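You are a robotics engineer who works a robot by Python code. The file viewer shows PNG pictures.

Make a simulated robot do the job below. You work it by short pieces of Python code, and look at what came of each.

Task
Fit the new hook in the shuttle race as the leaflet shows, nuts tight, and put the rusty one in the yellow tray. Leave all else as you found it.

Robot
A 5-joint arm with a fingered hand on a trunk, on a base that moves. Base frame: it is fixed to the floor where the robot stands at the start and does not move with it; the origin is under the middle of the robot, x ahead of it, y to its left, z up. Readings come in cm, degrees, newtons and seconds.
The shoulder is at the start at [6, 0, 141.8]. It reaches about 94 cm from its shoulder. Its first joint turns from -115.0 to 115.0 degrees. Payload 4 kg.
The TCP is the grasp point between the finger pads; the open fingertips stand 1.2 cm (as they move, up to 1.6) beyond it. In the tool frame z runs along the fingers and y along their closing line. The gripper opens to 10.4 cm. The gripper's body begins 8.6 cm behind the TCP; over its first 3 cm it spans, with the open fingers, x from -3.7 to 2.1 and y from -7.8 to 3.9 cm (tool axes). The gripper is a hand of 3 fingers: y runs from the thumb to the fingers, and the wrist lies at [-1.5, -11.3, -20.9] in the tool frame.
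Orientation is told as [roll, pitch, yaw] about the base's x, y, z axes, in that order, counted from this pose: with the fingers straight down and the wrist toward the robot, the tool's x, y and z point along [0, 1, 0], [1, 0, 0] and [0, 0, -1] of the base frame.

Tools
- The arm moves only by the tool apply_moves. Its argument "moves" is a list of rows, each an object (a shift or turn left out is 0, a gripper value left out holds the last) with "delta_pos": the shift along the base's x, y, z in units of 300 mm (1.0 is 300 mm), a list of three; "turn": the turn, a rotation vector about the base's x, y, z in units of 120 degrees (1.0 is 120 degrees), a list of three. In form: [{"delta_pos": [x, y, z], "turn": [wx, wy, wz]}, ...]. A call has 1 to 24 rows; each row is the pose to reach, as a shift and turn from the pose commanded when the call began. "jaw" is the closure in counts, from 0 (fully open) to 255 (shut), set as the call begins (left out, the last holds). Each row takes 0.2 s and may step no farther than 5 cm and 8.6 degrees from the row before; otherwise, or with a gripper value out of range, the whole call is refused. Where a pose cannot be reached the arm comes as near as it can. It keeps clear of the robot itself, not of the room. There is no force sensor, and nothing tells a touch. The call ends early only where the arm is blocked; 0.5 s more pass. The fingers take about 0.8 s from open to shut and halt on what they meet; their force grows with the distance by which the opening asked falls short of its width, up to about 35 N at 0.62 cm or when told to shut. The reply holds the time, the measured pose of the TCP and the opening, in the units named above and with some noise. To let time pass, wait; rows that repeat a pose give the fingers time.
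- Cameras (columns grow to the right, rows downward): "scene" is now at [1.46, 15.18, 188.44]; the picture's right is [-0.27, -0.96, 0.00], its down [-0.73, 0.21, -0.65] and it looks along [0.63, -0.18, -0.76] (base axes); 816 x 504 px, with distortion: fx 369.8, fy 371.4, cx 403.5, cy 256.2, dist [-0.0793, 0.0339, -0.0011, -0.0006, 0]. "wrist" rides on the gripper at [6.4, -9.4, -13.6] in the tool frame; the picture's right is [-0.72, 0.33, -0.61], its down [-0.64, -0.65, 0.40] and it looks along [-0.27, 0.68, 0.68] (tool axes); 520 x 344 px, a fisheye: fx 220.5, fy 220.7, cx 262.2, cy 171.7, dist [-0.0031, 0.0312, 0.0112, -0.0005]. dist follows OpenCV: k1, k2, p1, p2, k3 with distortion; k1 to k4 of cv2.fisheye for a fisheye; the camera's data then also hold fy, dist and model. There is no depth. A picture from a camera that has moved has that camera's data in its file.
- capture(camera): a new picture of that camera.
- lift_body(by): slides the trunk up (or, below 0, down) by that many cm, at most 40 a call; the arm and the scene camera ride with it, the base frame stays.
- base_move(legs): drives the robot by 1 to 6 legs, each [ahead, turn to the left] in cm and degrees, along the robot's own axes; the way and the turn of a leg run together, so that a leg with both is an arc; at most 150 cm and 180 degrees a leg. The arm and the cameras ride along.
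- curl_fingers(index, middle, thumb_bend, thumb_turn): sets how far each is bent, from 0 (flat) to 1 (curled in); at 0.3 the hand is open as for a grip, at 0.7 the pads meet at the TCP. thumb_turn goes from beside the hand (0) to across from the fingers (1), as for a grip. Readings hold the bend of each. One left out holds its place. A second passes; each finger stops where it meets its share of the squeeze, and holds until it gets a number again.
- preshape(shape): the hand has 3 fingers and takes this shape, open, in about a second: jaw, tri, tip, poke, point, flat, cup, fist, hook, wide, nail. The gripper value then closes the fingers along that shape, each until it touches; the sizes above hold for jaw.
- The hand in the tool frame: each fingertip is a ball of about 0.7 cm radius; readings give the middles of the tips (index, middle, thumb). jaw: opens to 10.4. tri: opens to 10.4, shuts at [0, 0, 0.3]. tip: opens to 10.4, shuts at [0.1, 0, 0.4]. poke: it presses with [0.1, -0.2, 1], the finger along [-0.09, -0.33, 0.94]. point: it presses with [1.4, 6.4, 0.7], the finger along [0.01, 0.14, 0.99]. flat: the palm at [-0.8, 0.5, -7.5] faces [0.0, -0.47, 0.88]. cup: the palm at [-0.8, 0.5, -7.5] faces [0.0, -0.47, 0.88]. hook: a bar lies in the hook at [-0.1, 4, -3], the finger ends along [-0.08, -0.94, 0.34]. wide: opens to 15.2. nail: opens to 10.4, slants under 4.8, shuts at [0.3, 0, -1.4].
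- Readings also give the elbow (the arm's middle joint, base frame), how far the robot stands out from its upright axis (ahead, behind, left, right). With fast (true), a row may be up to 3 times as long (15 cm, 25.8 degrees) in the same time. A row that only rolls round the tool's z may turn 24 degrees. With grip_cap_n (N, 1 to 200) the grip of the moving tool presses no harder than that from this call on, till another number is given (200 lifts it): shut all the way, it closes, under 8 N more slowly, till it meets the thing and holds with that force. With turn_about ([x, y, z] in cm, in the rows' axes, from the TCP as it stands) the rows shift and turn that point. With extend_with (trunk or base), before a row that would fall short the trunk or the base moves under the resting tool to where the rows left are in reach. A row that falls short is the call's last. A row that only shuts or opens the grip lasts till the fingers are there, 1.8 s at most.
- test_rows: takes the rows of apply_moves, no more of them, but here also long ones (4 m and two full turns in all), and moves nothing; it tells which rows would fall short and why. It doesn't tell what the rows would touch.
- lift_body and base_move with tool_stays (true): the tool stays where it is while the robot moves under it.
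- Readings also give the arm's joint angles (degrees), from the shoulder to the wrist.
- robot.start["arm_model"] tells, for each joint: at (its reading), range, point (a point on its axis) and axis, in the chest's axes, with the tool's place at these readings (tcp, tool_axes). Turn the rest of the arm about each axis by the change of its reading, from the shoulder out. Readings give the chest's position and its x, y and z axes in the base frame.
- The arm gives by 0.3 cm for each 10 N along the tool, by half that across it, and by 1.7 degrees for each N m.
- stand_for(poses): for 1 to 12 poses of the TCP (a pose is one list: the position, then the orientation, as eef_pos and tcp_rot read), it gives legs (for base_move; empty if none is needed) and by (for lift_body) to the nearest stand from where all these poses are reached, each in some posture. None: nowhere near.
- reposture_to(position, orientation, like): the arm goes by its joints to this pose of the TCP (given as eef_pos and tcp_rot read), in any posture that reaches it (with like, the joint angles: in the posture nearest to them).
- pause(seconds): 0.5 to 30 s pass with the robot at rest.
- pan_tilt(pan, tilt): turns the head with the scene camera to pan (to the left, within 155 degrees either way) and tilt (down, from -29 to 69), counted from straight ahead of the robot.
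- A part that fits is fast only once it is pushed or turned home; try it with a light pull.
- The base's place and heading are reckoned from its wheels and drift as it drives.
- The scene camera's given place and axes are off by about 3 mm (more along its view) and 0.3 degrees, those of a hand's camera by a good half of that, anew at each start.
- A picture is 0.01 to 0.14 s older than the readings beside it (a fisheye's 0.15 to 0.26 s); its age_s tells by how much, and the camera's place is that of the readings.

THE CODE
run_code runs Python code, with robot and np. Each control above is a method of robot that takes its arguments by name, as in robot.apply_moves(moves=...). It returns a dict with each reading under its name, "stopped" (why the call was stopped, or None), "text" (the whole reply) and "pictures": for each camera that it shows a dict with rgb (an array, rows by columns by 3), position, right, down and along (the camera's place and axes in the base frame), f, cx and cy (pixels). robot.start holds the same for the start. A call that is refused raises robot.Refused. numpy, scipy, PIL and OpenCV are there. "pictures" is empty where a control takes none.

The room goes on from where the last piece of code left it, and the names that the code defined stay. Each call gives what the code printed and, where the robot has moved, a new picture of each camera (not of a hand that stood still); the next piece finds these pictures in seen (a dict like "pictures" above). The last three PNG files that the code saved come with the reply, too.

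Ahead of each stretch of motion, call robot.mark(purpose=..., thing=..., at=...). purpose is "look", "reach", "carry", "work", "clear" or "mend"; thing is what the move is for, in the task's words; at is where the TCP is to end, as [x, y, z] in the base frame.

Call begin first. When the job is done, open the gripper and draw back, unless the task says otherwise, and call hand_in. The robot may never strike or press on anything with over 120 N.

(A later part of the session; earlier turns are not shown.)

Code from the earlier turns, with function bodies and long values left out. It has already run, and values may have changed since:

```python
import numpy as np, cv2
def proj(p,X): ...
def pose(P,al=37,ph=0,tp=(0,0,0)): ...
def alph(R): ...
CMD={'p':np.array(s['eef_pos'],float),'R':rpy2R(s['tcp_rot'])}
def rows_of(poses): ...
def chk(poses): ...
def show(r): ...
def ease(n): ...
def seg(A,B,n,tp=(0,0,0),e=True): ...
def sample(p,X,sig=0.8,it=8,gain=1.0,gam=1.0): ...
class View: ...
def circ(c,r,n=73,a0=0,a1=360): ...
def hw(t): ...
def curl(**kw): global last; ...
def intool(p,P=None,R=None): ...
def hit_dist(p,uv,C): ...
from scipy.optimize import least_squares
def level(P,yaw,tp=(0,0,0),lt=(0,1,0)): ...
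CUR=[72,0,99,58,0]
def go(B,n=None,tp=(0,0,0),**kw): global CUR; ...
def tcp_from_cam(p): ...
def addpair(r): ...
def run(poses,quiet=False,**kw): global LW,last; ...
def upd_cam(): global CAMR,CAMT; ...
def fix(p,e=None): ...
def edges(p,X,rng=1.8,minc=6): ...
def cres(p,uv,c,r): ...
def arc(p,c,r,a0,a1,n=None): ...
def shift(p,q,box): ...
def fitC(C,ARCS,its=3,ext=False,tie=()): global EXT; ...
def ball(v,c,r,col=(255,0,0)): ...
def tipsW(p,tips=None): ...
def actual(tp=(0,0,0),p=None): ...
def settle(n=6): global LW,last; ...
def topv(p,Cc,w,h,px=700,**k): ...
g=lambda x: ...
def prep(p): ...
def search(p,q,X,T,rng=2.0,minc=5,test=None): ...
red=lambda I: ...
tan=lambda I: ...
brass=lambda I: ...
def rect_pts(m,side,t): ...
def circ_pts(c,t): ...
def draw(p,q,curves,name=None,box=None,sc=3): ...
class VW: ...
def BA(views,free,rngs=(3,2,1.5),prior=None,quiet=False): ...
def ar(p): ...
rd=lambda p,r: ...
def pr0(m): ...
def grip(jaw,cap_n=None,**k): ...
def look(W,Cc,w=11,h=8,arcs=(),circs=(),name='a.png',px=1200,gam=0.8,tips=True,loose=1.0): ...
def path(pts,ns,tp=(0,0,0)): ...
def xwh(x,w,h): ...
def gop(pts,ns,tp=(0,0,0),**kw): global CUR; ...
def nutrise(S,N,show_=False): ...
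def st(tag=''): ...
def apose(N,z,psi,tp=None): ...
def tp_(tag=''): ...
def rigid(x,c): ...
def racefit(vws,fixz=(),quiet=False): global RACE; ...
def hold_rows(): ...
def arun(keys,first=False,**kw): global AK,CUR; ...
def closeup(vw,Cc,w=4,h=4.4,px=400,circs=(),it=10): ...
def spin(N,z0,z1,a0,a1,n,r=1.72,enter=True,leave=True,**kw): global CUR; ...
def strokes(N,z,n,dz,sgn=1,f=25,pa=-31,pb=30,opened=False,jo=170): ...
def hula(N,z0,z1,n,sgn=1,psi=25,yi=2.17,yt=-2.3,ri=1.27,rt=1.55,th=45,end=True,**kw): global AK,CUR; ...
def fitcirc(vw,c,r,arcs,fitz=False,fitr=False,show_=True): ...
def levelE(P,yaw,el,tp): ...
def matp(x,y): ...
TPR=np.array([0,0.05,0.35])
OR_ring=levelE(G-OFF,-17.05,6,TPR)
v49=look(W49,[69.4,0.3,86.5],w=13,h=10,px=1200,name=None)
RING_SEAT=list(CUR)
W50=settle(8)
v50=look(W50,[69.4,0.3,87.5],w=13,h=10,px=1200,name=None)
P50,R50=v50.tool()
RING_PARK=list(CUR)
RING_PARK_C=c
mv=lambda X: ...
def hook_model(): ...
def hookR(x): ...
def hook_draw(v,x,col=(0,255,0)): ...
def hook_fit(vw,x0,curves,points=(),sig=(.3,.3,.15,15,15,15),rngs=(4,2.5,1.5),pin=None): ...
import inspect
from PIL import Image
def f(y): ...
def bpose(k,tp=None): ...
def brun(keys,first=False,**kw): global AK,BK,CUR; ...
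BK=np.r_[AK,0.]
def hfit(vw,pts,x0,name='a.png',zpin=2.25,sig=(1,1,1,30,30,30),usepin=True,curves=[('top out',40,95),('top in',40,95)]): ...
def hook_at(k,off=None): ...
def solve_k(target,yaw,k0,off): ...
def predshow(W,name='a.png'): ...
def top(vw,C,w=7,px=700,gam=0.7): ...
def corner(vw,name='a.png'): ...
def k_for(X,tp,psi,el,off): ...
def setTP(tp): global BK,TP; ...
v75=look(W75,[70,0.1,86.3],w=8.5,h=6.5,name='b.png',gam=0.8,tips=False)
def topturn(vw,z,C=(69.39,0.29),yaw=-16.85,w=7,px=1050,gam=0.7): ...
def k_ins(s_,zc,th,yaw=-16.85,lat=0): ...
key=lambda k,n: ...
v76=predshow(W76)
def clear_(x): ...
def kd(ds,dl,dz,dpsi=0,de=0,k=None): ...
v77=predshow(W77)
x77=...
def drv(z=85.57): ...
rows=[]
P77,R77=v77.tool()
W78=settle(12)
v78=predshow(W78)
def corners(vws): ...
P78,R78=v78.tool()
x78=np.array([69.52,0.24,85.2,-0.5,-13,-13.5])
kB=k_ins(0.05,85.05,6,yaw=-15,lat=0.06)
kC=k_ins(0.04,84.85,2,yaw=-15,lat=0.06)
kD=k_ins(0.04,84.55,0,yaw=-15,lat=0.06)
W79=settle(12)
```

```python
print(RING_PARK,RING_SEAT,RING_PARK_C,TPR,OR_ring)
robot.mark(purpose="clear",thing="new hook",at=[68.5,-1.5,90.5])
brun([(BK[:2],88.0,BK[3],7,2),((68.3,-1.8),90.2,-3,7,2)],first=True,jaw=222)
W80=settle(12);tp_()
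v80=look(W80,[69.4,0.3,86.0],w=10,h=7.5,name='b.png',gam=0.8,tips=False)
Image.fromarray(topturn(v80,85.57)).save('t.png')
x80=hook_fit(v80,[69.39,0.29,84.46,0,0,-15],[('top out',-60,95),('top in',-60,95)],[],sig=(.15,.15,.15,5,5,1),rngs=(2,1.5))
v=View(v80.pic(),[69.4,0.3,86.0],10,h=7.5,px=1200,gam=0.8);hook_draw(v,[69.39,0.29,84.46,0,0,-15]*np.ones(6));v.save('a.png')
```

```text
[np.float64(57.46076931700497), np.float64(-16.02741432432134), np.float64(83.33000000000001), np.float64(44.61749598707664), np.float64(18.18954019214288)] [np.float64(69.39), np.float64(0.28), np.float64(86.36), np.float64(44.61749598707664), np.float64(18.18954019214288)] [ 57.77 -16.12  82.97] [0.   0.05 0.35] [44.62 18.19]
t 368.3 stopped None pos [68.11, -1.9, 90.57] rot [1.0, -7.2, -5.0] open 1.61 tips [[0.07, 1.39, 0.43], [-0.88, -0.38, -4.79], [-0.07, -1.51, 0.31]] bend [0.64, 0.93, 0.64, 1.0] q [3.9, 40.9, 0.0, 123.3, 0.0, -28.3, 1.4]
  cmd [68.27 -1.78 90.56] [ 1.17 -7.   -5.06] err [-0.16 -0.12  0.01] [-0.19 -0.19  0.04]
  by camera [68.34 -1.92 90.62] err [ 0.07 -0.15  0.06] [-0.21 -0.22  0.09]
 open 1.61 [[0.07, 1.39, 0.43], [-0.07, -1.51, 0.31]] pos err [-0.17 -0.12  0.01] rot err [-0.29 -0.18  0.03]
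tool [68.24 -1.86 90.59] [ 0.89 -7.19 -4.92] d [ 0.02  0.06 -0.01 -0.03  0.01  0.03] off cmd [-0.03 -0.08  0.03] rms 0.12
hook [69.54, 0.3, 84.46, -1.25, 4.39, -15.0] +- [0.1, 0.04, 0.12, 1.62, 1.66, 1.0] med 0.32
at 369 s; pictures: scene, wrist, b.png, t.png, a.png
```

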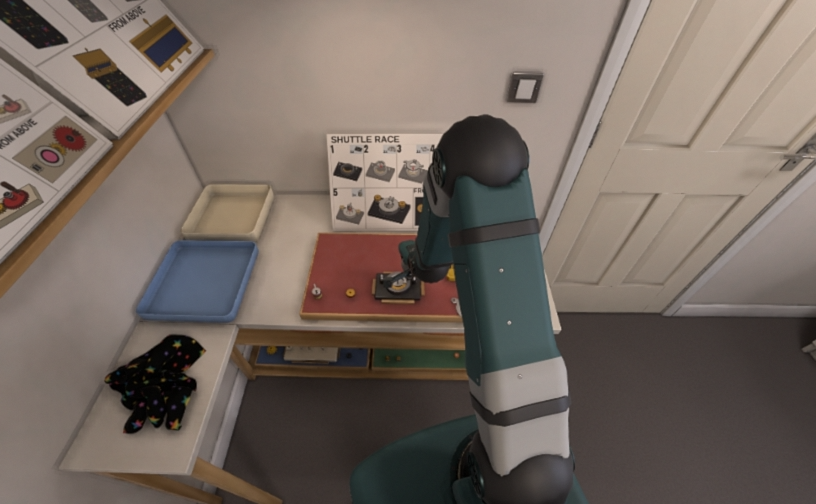

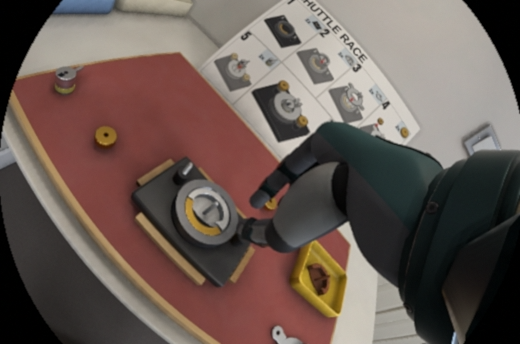

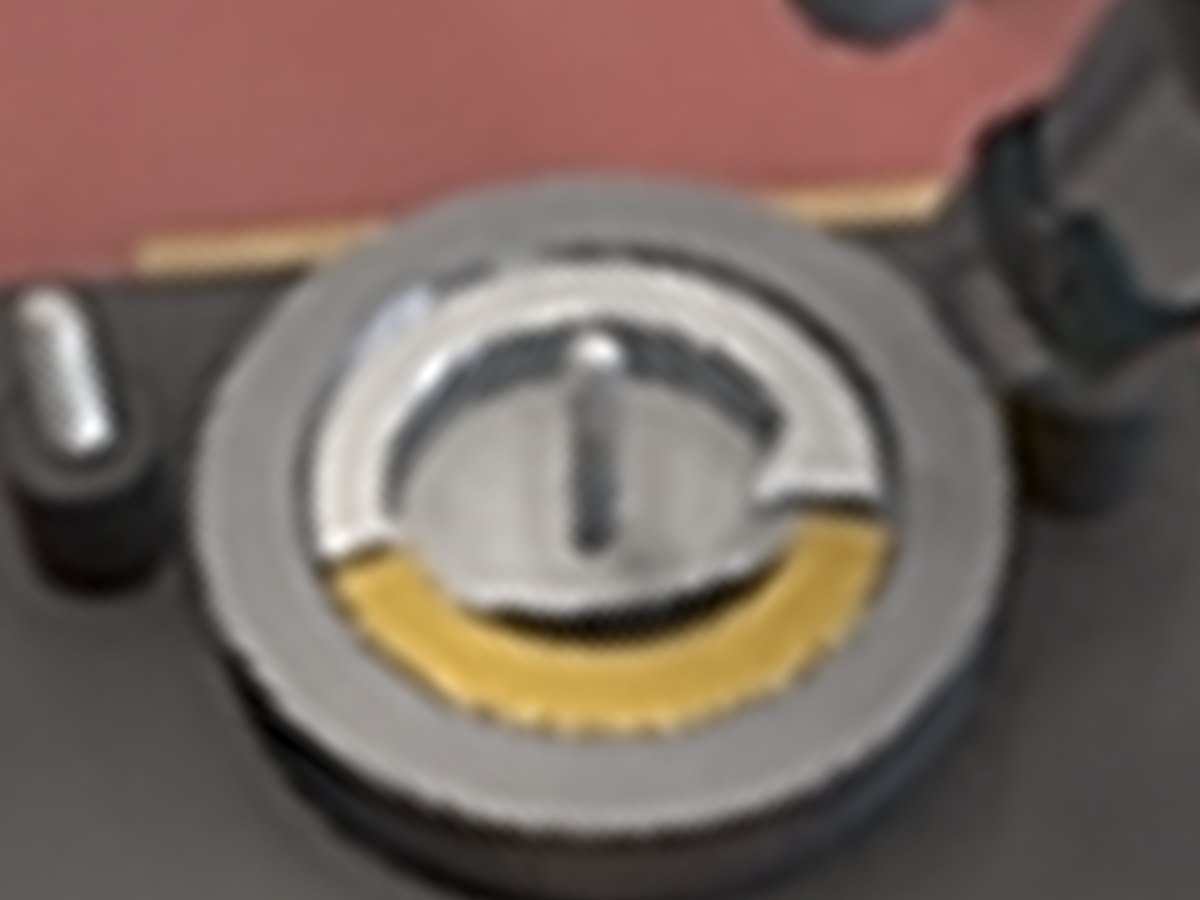

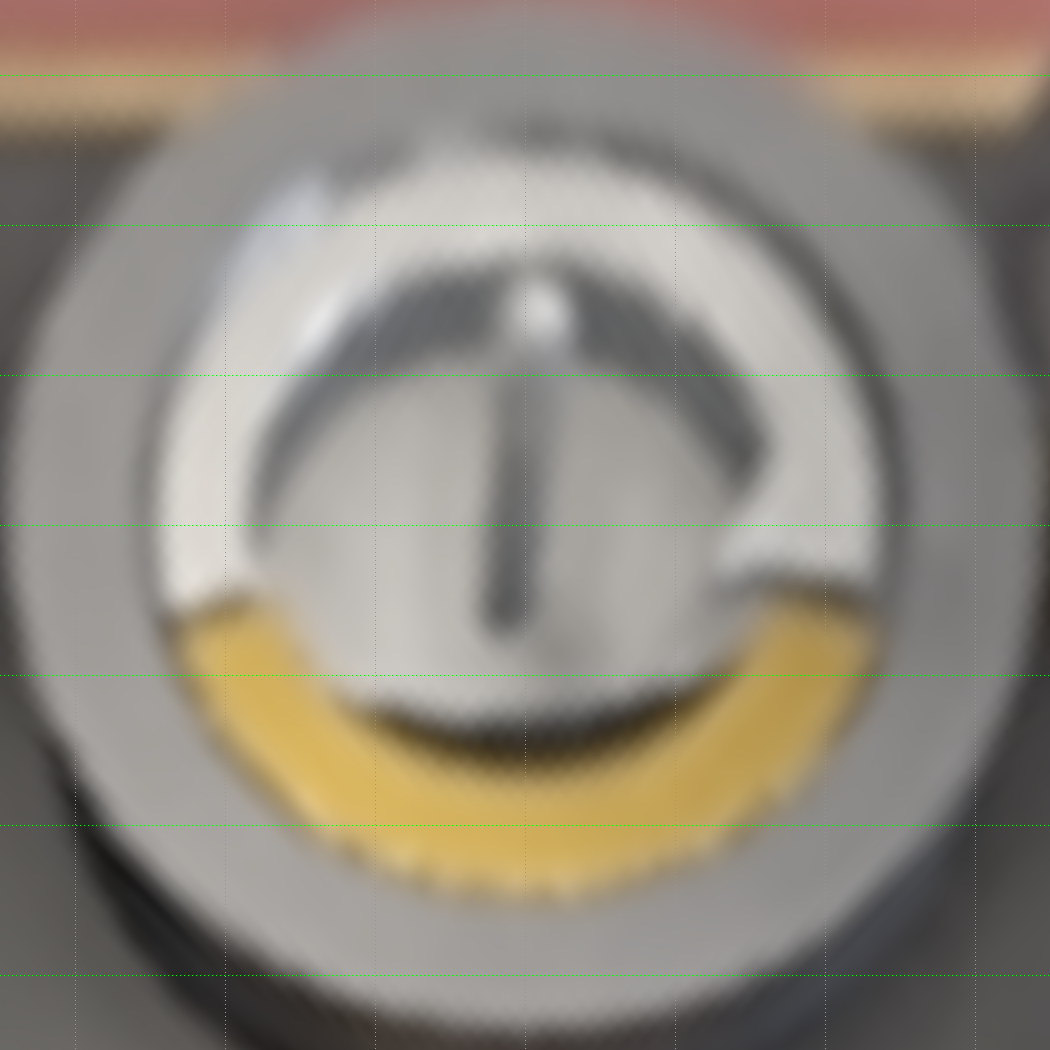

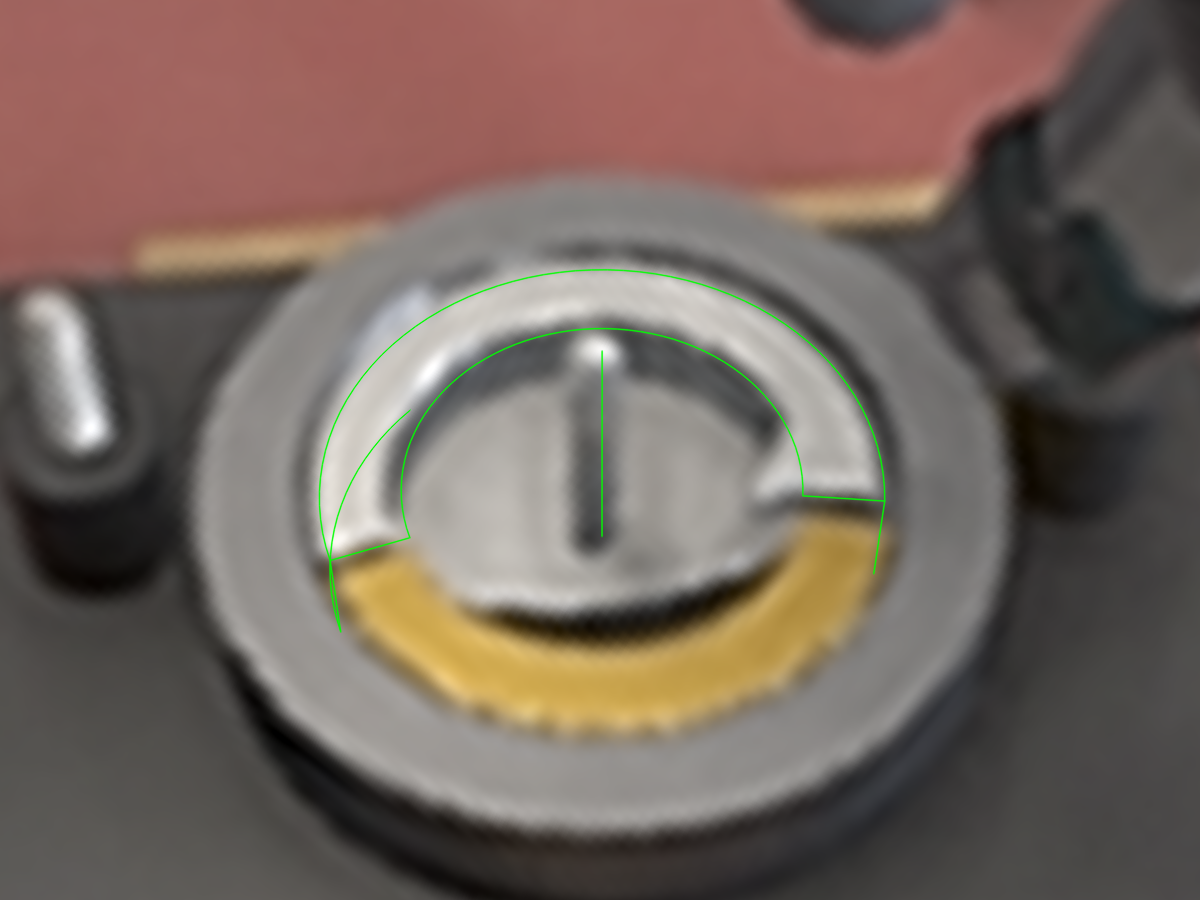

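```python
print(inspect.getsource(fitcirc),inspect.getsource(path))
A=list(RING_PARK);Ah=[A[0]+0.15,A[1]-0.05,85.4,A[3],A[4]]
robot.mark(purpose="reach",thing="ring",at=[Ah[0],Ah[1],Ah[2]+.35])
CUR[:3]=CMD['p']+CMD['R']@TPR
gop([[62.5,-9.8,89.6,44.6,11],[Ah[0]+0.6,Ah[1]+0.8,87.4,A[3],A[4]],Ah],[3,3,2],tp=TPR,jaw=62,grip_cap_n=10)
W81=settle(10);tp_()
v81=look(W81,[57.8,-16.1,83.3],w=13,h=10,name=None,gam=0.9)
v81.v.line(circ(RING_PARK_C,3.41));v81.v.line(circ(RING_PARK_C,1.61));v81.v.save('a.png')
```

```text
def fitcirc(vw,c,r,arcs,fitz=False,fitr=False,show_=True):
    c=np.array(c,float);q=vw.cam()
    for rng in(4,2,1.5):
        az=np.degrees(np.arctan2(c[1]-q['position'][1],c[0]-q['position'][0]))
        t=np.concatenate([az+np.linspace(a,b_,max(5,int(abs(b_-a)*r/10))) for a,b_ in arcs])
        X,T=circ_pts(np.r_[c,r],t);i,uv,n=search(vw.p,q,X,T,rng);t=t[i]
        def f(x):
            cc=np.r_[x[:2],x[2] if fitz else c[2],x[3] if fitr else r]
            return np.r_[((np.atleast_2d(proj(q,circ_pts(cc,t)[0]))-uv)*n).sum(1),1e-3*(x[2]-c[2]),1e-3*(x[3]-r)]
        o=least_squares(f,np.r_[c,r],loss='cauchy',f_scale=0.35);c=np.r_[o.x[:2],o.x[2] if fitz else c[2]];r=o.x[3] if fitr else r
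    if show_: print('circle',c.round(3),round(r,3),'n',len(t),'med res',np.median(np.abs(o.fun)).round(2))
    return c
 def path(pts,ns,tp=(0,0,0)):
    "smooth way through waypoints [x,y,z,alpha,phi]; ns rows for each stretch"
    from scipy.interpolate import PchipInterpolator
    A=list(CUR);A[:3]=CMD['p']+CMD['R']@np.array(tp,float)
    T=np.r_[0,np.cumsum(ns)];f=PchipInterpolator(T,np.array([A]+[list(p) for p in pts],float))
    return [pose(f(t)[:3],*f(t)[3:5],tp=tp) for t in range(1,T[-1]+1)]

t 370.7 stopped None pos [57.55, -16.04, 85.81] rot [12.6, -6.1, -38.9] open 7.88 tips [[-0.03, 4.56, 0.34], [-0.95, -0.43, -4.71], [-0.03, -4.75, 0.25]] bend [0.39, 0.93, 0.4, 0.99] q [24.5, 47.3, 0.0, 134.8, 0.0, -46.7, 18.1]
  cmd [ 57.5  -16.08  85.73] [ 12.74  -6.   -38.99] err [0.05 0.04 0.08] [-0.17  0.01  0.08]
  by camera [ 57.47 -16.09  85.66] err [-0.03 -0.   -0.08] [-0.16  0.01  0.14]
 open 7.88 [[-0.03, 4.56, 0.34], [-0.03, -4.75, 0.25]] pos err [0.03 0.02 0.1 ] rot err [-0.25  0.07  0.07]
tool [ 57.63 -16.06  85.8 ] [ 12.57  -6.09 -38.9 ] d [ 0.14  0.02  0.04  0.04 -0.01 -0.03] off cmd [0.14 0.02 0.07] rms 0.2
at 371 s; pictures: scene, wrist, a.png
```

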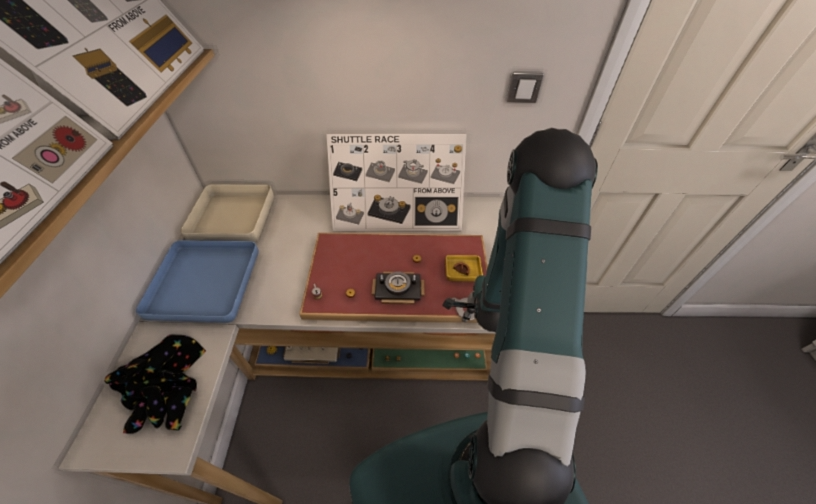

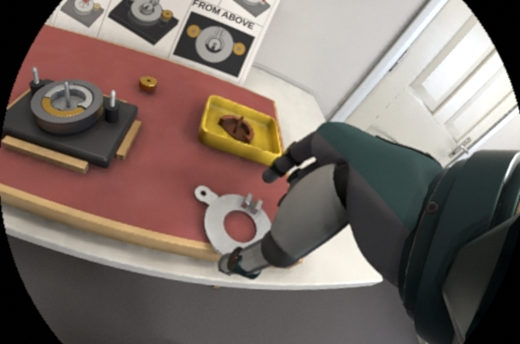

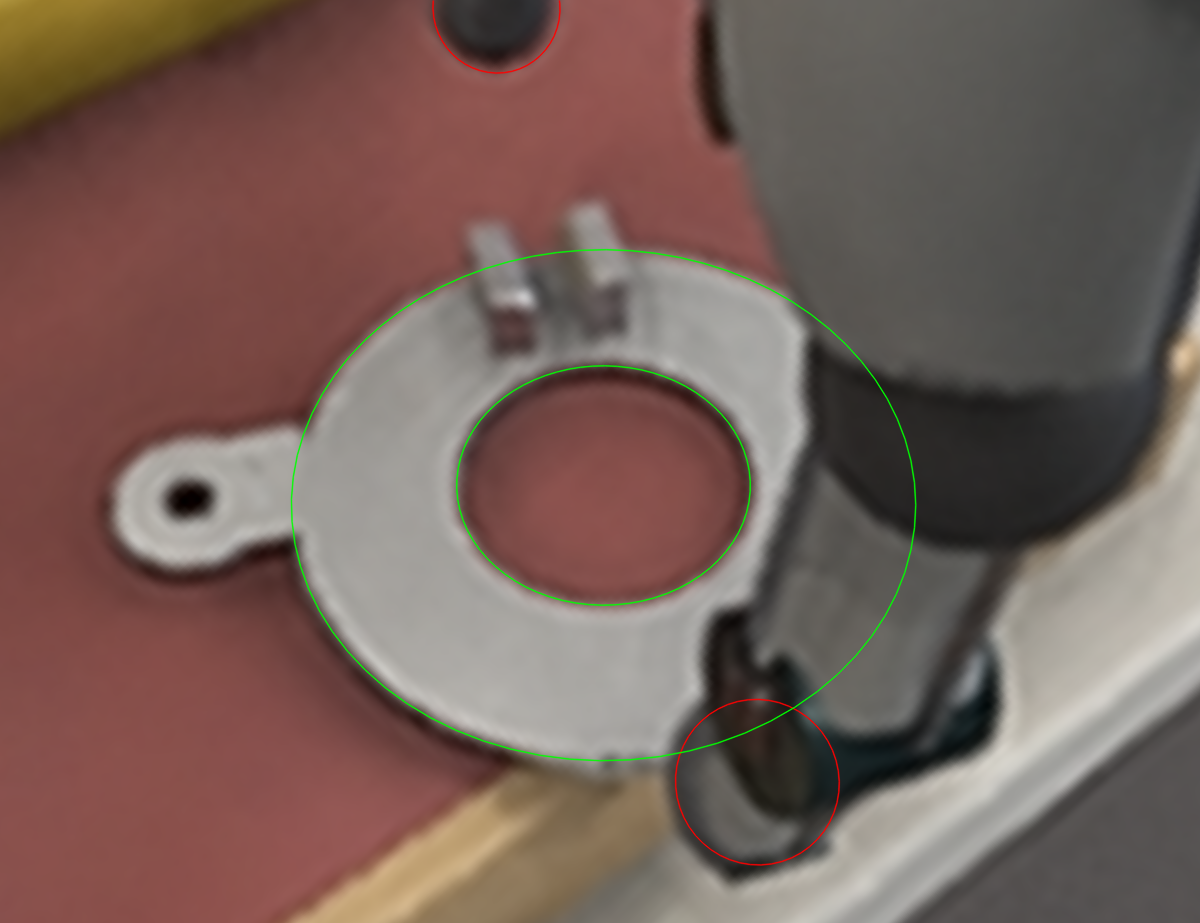

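```python
Ag=[57.52,-16.04,83.33,A[3],A[4]]
robot.mark(purpose="reach",thing="ring",at=[Ag[0],Ag[1],Ag[2]+.35])
gop([Ag],[3],tp=TPR)
grip(255,10);tp_('shut')
robot.mark(purpose="carry",thing="ring",at=[Ag[0],Ag[1],85.8])
gop([[Ag[0]+0.1,Ag[1]+0.1,85.5,A[3],A[4]]],[3],tp=TPR)
W82=settle(10);tp_()
v82=look(W82,[57.8,-16.0,85.3],w=13,h=10,name=None,gam=0.9,tips=False)
P82,R82=v82.tool();RCT=R50.T@(P50+R50@TPR+np.array([0.1,-0.07,-0.43])-P50);print(RCT)
c=P82+R82@RCT;v82.v.line(circ(c,3.41));v82.v.line(circ(c,1.61));v82.v.save('a.png')
def crop(W,box=(180,150,330,300),k=5): return np.array(Image.fromarray(W['rgb']).crop(box).resize(((box[2]-box[0])*k,(box[3]-box[1])*k),Image.BICUBIC))
Image.fromarray(np.hstack([crop(W50),crop(W82)])).save('b.png')
```

```text
t 372.2 stopped None pos [57.51, -16.08, 83.72] rot [12.5, -6.1, -38.9] open 7.88 tips [[-0.03, 4.56, 0.34], [-0.95, -0.43, -4.71], [-0.03, -4.75, 0.25]] bend [0.39, 0.93, 0.4, 0.99] q [24.5, 51.3, 0.0, 133.1, 0.0, -49.1, 18.0]
  cmd [ 57.41 -16.05  83.66] [ 12.74  -6.   -38.99] err [ 0.1  -0.03  0.06] [-0.25  0.07  0.07]
  by camera [ 57.46 -16.06  83.63] err [ 0.06 -0.02 -0.03] [-0.13  0.    0.18]
t 373.7 stopped None pos [57.47, -16.08, 83.76] rot [12.5, -6.1, -38.9] open 5.91 tips [[0.05, 3.61, 0.41], [-0.91, -0.37, -5.3], [0.01, -3.69, 0.32]] bend [0.47, 0.97, 0.47, 1.0] q [24.5, 51.3, 0.0, 133.2, 0.0, -49.2, 18.0]
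  cmd [ 57.41 -16.05  83.66] [ 12.74  -6.   -38.99] err [ 0.06 -0.03  0.1 ] [-0.25  0.07  0.07]
  by camera [ 57.42 -16.06  83.67] err [ 0.02 -0.02  0.01] [-0.16 -0.03  0.19]
shut open 5.91 [[0.05, 3.61, 0.41], [0.01, -3.69, 0.32]] pos err [ 0.06 -0.03  0.1 ] rot err [-0.25  0.07  0.07]
t 374.7 stopped None pos [57.54, -15.96, 85.78] rot [12.7, -6.0, -38.8] open 5.9 tips [[0.05, 3.61, 0.41], [-0.85, -0.28, -5.81], [0.01, -3.69, 0.32]] bend [0.47, 1.0, 0.47, 1.0] q [24.4, 47.1, 0.0, 135.0, 0.0, -46.8, 18.1]
  cmd [ 57.51 -15.95  85.83] [ 12.74  -6.   -38.82] err [ 0.03 -0.01 -0.05] [-0.03  0.02  0.02]
  by camera [ 57.41 -16.03  85.81] err [-0.1  -0.09 -0.02] [-0.1  -0.02 -0.02]
 open 5.9 [[0.05, 3.61, 0.41], [0.01, -3.69, 0.32]] pos err [ 0.05 -0.02 -0.01] rot err [0.03 0.1  0.02]
tool [ 57.58 -15.93  85.85] [ 12.68  -5.99 -38.8 ] d [ 0.08  0.07  0.02 -0.   -0.01  0.02] off cmd [0.07 0.01 0.02] rms 0.19
[-0.13  0.12  0.77]
at 375 s; pictures: scene, wrist, a.png, b.png
```

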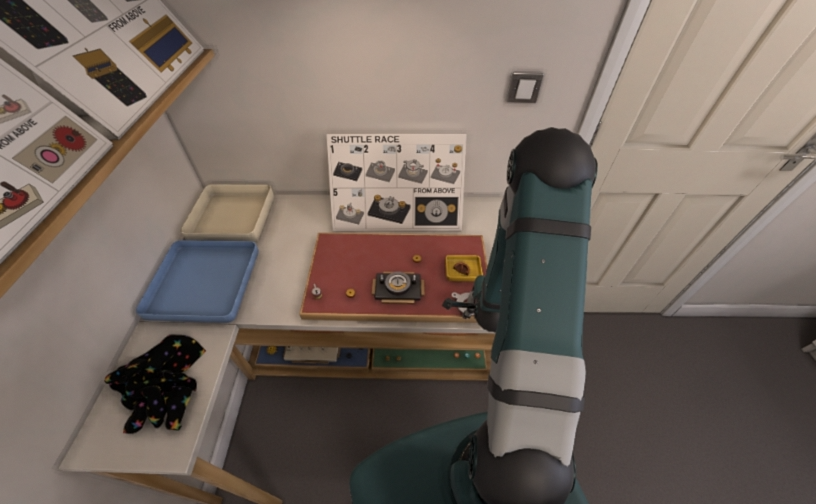

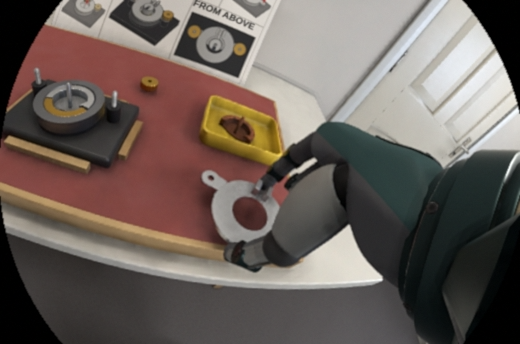

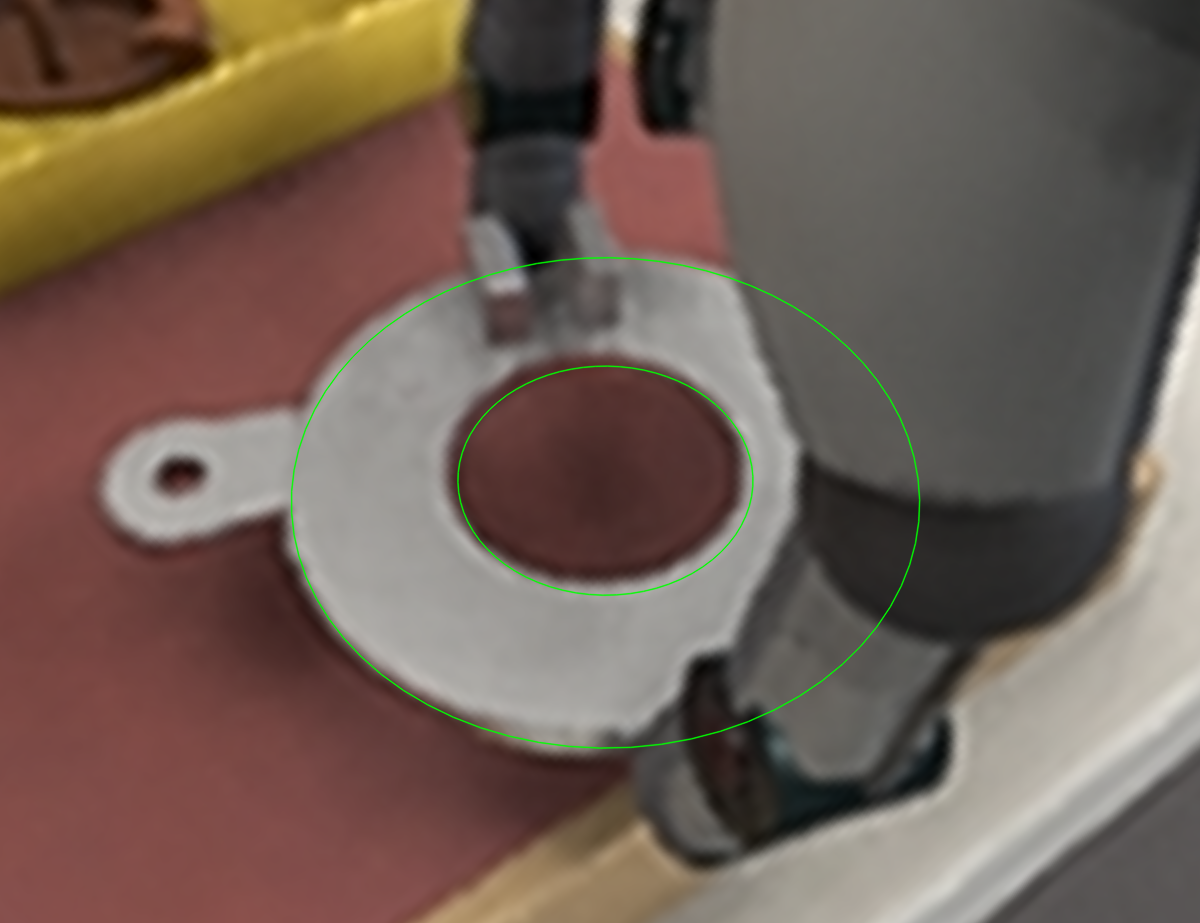

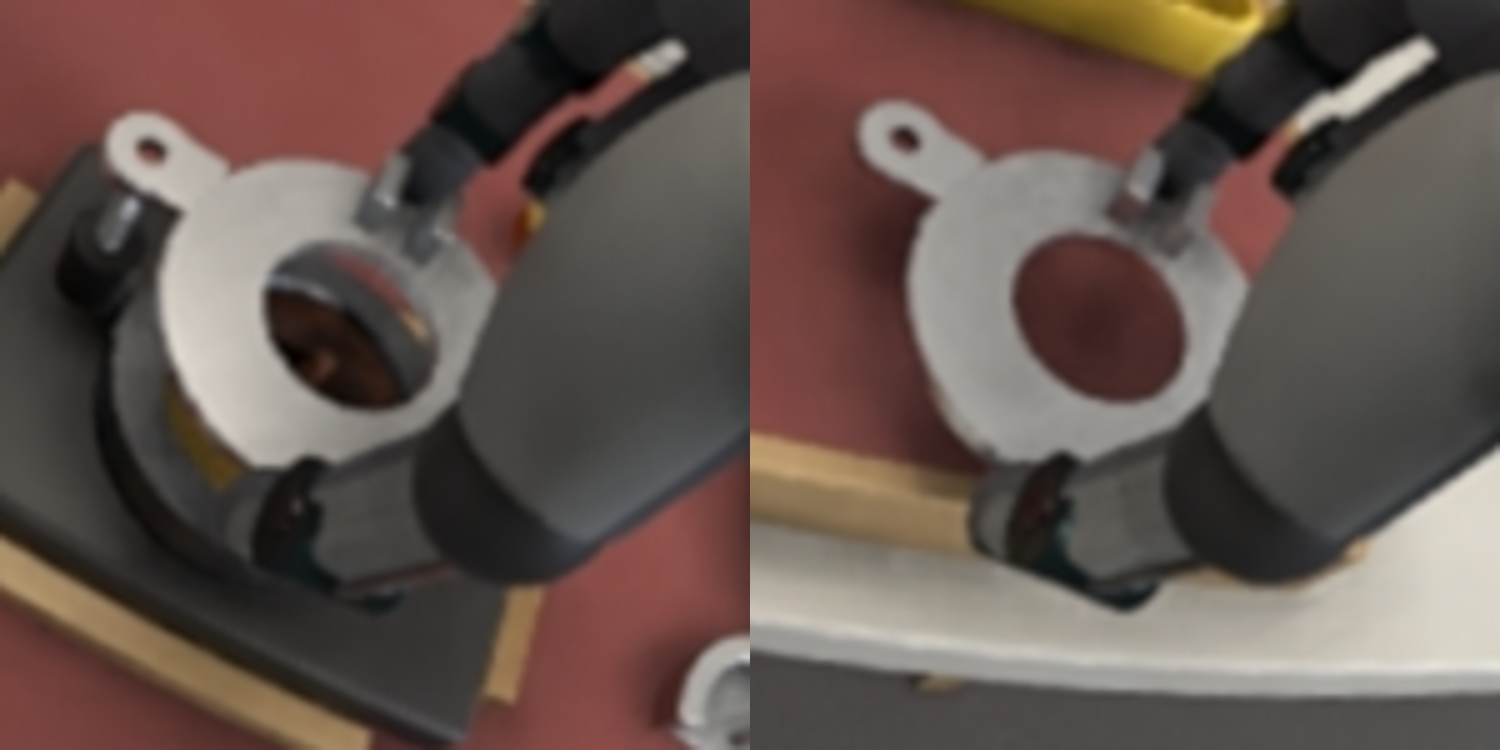

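```python
S_=list(RING_SEAT);Hh=[S_[0]-0.07-0.12,S_[1]+0.03,88.3,S_[3],S_[4]]
robot.mark(purpose="carry",thing="ring",at=[Hh[0],Hh[1],Hh[2]+.35])
gop([[59.8,-13.0,88.9,A[3],A[4]],[65.0,-6.0,89.9,A[3],A[4]],[Hh[0]-0.15,Hh[1]-0.3,89.6,S_[3],S_[4]],Hh],[3,3,3,2],tp=TPR)
W83=settle(12);tp_()
v83=look(W83,[69.4,0.3,87.3],w=13,h=10,name='a.png',gam=0.8,tips=False)
View(v49.pic(),[69.4,0.3,86.0],13,h=10,px=1200,gam=0.8).save('b.png')
```

```text
t 377.9 stopped None pos [69.18, 0.26, 88.65] rot [12.9, -5.9, -17.2] open 5.86 tips [[0.05, 3.61, 0.41], [-0.85, -0.28, -5.81], [0.1, -3.83, 0.27]] bend [0.47, 1.0, 0.47, 1.0] q [2.5, 45.3, 0.0, 121.4, 0.0, -31.4, 18.5]
  cmd [69.1   0.26 88.63] [ 12.74  -6.   -16.97] err [ 0.08 -0.    0.02] [ 0.19  0.05 -0.21]
  by camera [69.26  0.18 88.62] err [ 0.17 -0.08 -0.02] [ 0.14 -0.07 -0.24]
 open 5.86 [[0.05, 3.61, 0.41], [0.1, -3.83, 0.27]] pos err [ 0.06 -0.01  0.04] rot err [ 0.19  0.05 -0.21]
tool [69.24  0.28 88.62] [ 12.9   -5.98 -17.22] d [ 0.03  0.07 -0.04 -0.   -0.    0.  ] off cmd [ 0.14  0.02 -0.02] rms 0.1
at 378 s; pictures: scene, wrist, a.png, b.png
```

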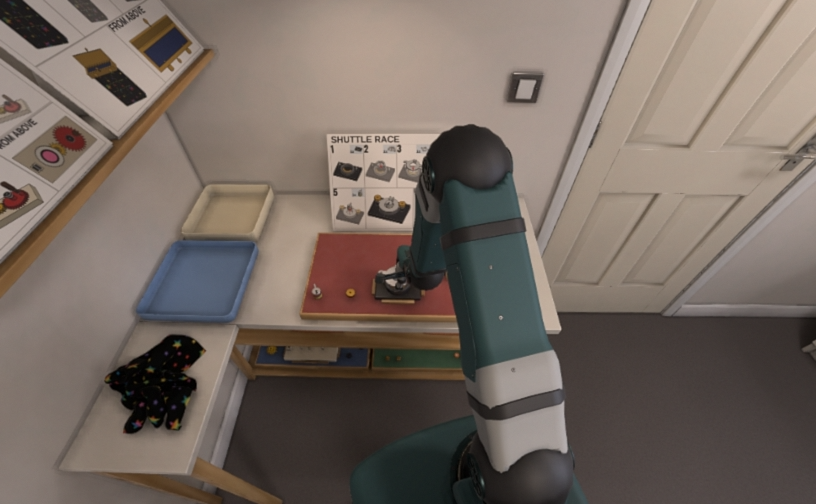

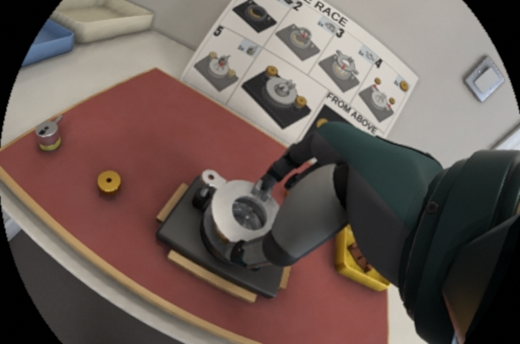

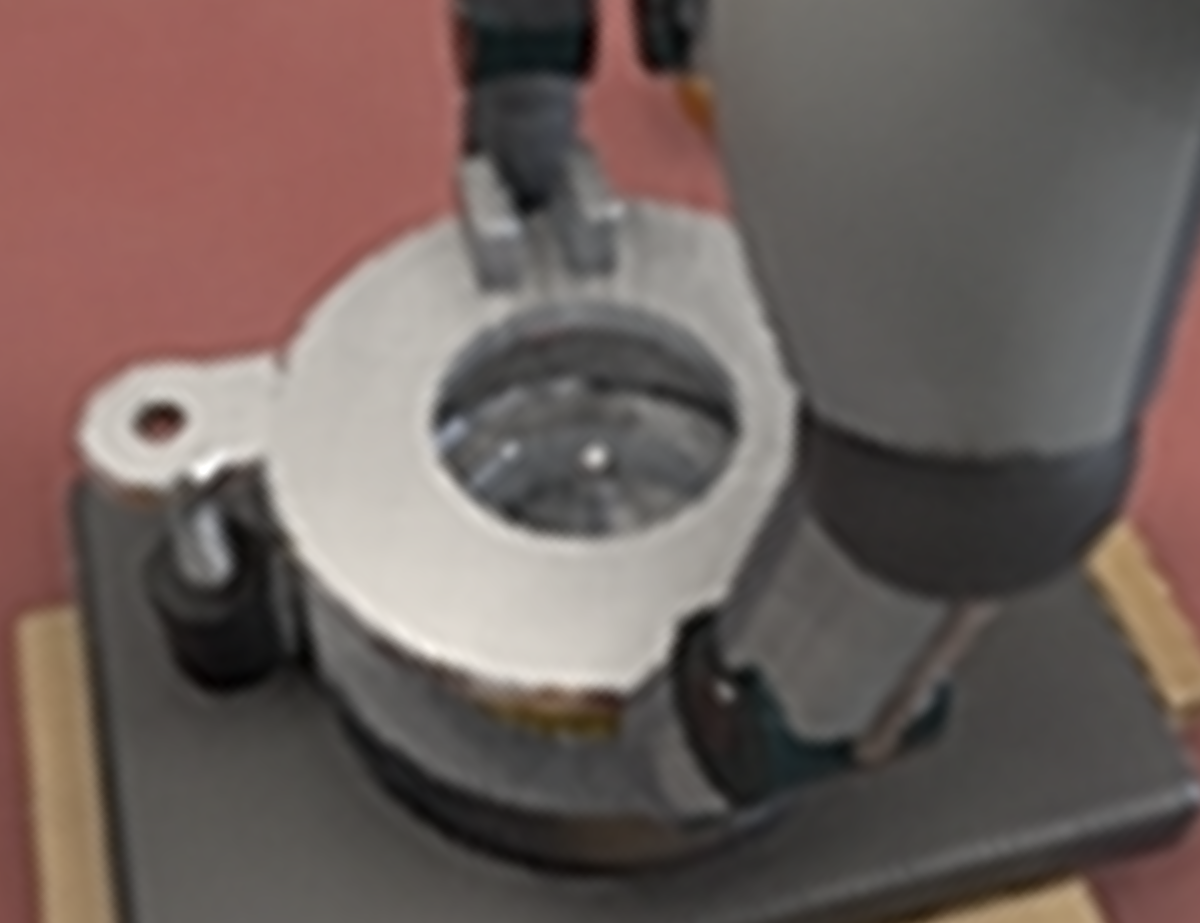

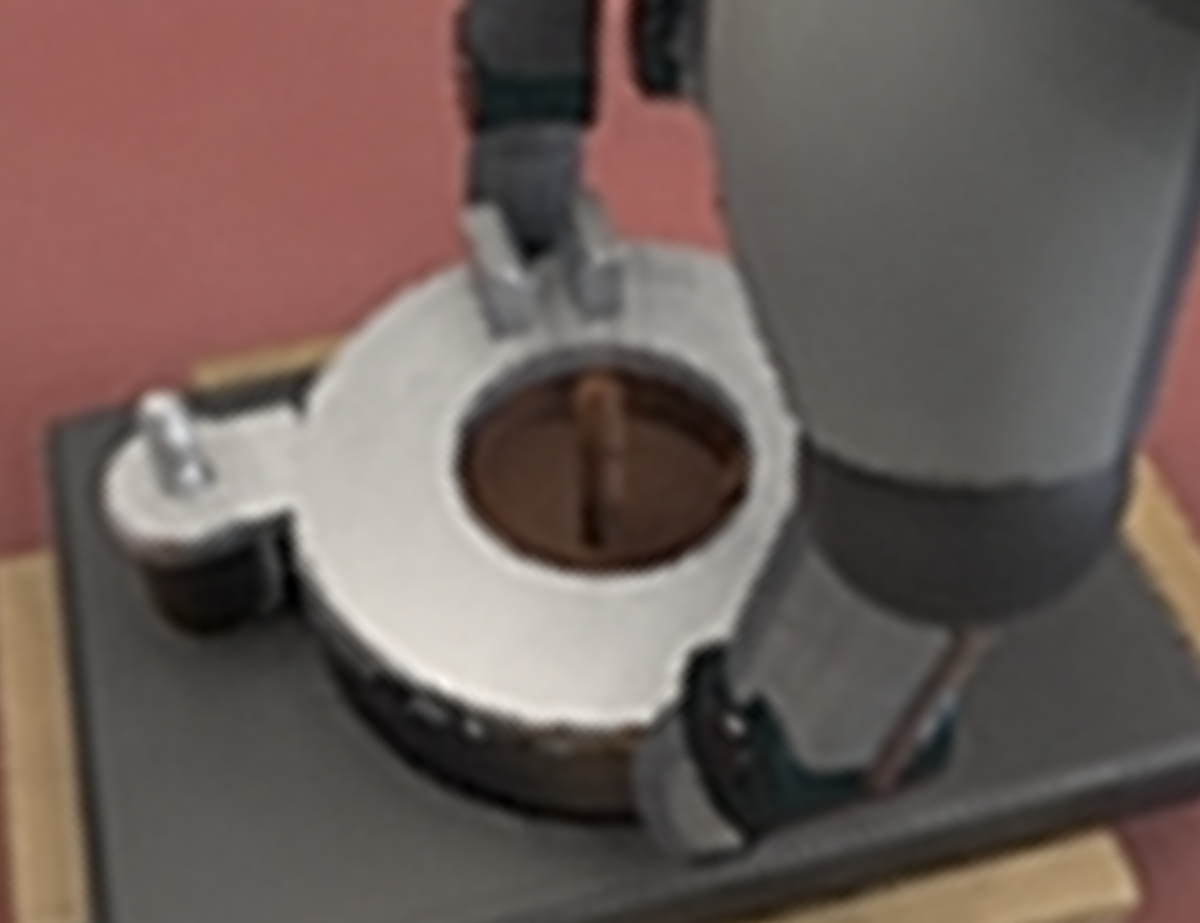

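```python
def arc(cx,cy,r,a0,a1,n):
    t=np.radians(np.linspace(a0,a1,n));return np.c_[cx+r*np.cos(t),cy+r*np.sin(t),0*t],np.c_[-np.sin(t),np.cos(t),0*t]
RM=dict(ro=3.41,ri=1.61,lx=0.9,ly=4.44,lr=0.85,lh=0.31)
def ring_curves(m):
    return [arc(0,0,m['ro'],22,62,9),arc(0,0,m['ro'],100,175,16),arc(0,0,m['ro'],-32,-18,4),arc(0,0,m['ri'],25,335,36),arc(m['lx'],m['ly'],m['lr'],10,175,16),arc(m['lx'],m['ly'],m['lh'],0,340,12)]
def ring_fit(vw,x0,sig=(1,1,1,10,10,10),free=(),rngs=(4,2,1.3,1.0),name=None):
    q=vw.cam();x=np.array(x0,float);m=dict(RM)
    for rng in rngs:
        R=hookR(x);E=[search(vw.p,q,X@R.T+x[:3],T@R.T,rng if j<5 else min(rng,1.5),minc=3) for j,(X,T) in enumerate(ring_curves(m))]
        def f(y):
            mm=dict(m);mm.update(zip(free,y[6:]));R=hookR(y[:6]);o=[]
            for (X,T),(i,uv,nn) in zip(ring_curves(mm),E):
                if len(i): o.append(((np.atleast_2d(proj(q,X[i]@R.T+y[:3]))-uv)*nn).sum(1)/0.25)
            o.append((y[:6]-x0)/np.array(sig));return np.concatenate(o)
        o=least_squares(f,np.r_[x,[m[k] for k in free]],loss='cauchy');x=o.x[:6];m.update(zip(free,o.x[6:]))
    print('ring',x.round(3).tolist(),'+-',np.sqrt(np.diag(np.linalg.pinv(o.jac.T@o.jac)))[:6].round(2).tolist(),'med',np.median(np.abs(o.fun)).round(2),{k:round(m[k],3) for k in free})
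    R=hookR(x);print('   holes L',R@[m['lx'],m['ly'],0]+x[:3],'R',R@[m['lx'],-m['ly'],0]+x[:3])
    if name:
        v=View(vw.pic(),x[:3]+[0,1.2,0],10,h=7.5,px=1200,gam=0.8)
        for X,T in ring_curves(m): v.line(X@R.T+x[:3])
        v.save(name)
    return x,m
x81,m81=ring_fit(v81,[57.77,-16.12,82.99,0,0,-38.9],sig=(1,1,.01,.1,.1,10),free=('ro','ri','lr','lh','ly'),name='a.png')
x49,m49=ring_fit(v49,[69.43,0.26,86.02,0,0,-17],sig=(1,1,.01,.1,.1,10),free=('ro','ri','lr','ly'),name='b.png')
RM.update({k:(m81[k]+m49[k])/2 for k in('ro','ri','lr','ly')});RM['lh']=m81['lh']
for vw,x0 in((v49,x49),(v50,None),(v81,x81),(v82,None),(v83,None)):
    P,R=vw.tool()
    if x0 is None:
        c=P+R@(RCT+([0,0,0] if vw is v50 else [0,0.13,0]));x0=np.r_[c,0,0,np.degrees(np.arctan2(R[1,1],R[0,1]))]
    x,_=ring_fit(vw,x0,name='c.png');print('   in tool',R.T@(x[:3]-P))
x83=x
```

```text
ring [57.75, -16.119, 82.99, -0.014, -0.031, -39.449] +- [0.01, 0.01, 0.01, 0.1, 0.11, 0.18] med 0.41 {'ro': np.float64(3.393), 'ri': np.float64(1.642), 'lr': np.float64(0.832), 'lh': np.float64(0.257), 'ly': np.float64(4.434)}
   holes L [ 61.26 -13.27  82.99] R [ 55.63 -20.11  82.99]
ring [69.459, 0.226, 86.02, -0.018, 0.031, -16.753] +- [0.01, 0.01, 0.01, 0.1, 0.11, 0.18] med 0.39 {'ro': np.float64(3.378), 'ri': np.float64(1.63), 'lr': np.float64(0.852), 'ly': np.float64(4.4)}
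   holes L [71.59  4.18 86.02] R [69.05 -4.25 86.02]
ring [69.463, 0.225, 86.019, -0.02, 0.366, -16.599] +- [0.02, 0.01, 0.03, 0.24, 0.34, 0.29] med 0.41 {}
   holes L [71.59  4.2  86.  ] R [69.06 -4.26 86.02]
   in tool [-0.14  0.1   0.74]
ring [69.538, 0.267, 88.338, -0.629, 0.73, -17.697] +- [0.03, 0.01, 0.04, 0.28, 0.33, 0.26] med 0.43 {}
   holes L [71.74  4.2  88.27] R [69.05 -4.21 88.39]
   in tool [-0.14  0.17  0.77]
ring [57.752, -16.118, 82.983, -0.265, -0.488, -39.338] +- [0.02, 0.02, 0.04, 0.28, 0.44, 0.28] med 0.4 {}
   holes L [ 61.25 -13.27  83.  ] R [ 55.65 -20.1   82.98]
   in tool [-0.58 -0.17  2.76]
ring [57.918, -16.053, 85.145, 0.004, 0.687, -40.476] +- [0.02, 0.02, 0.04, 0.26, 0.37, 0.28] med 0.48 {}
   holes L [ 61.47 -13.28  85.1 ] R [ 55.74 -20.    85.17]
   in tool [-0.04  0.27  0.75]
ring [69.67, 0.309, 87.843, 0.277, 0.063, -19.358] +- [0.03, 0.01, 0.04, 0.26, 0.33, 0.26] med 0.4 {}
   holes L [71.98  4.18 87.86] R [69.05 -4.16 87.82]
   in tool [-0.03  0.32  0.83]
at 378 s; pictures: a.png, b.png, c.png
```

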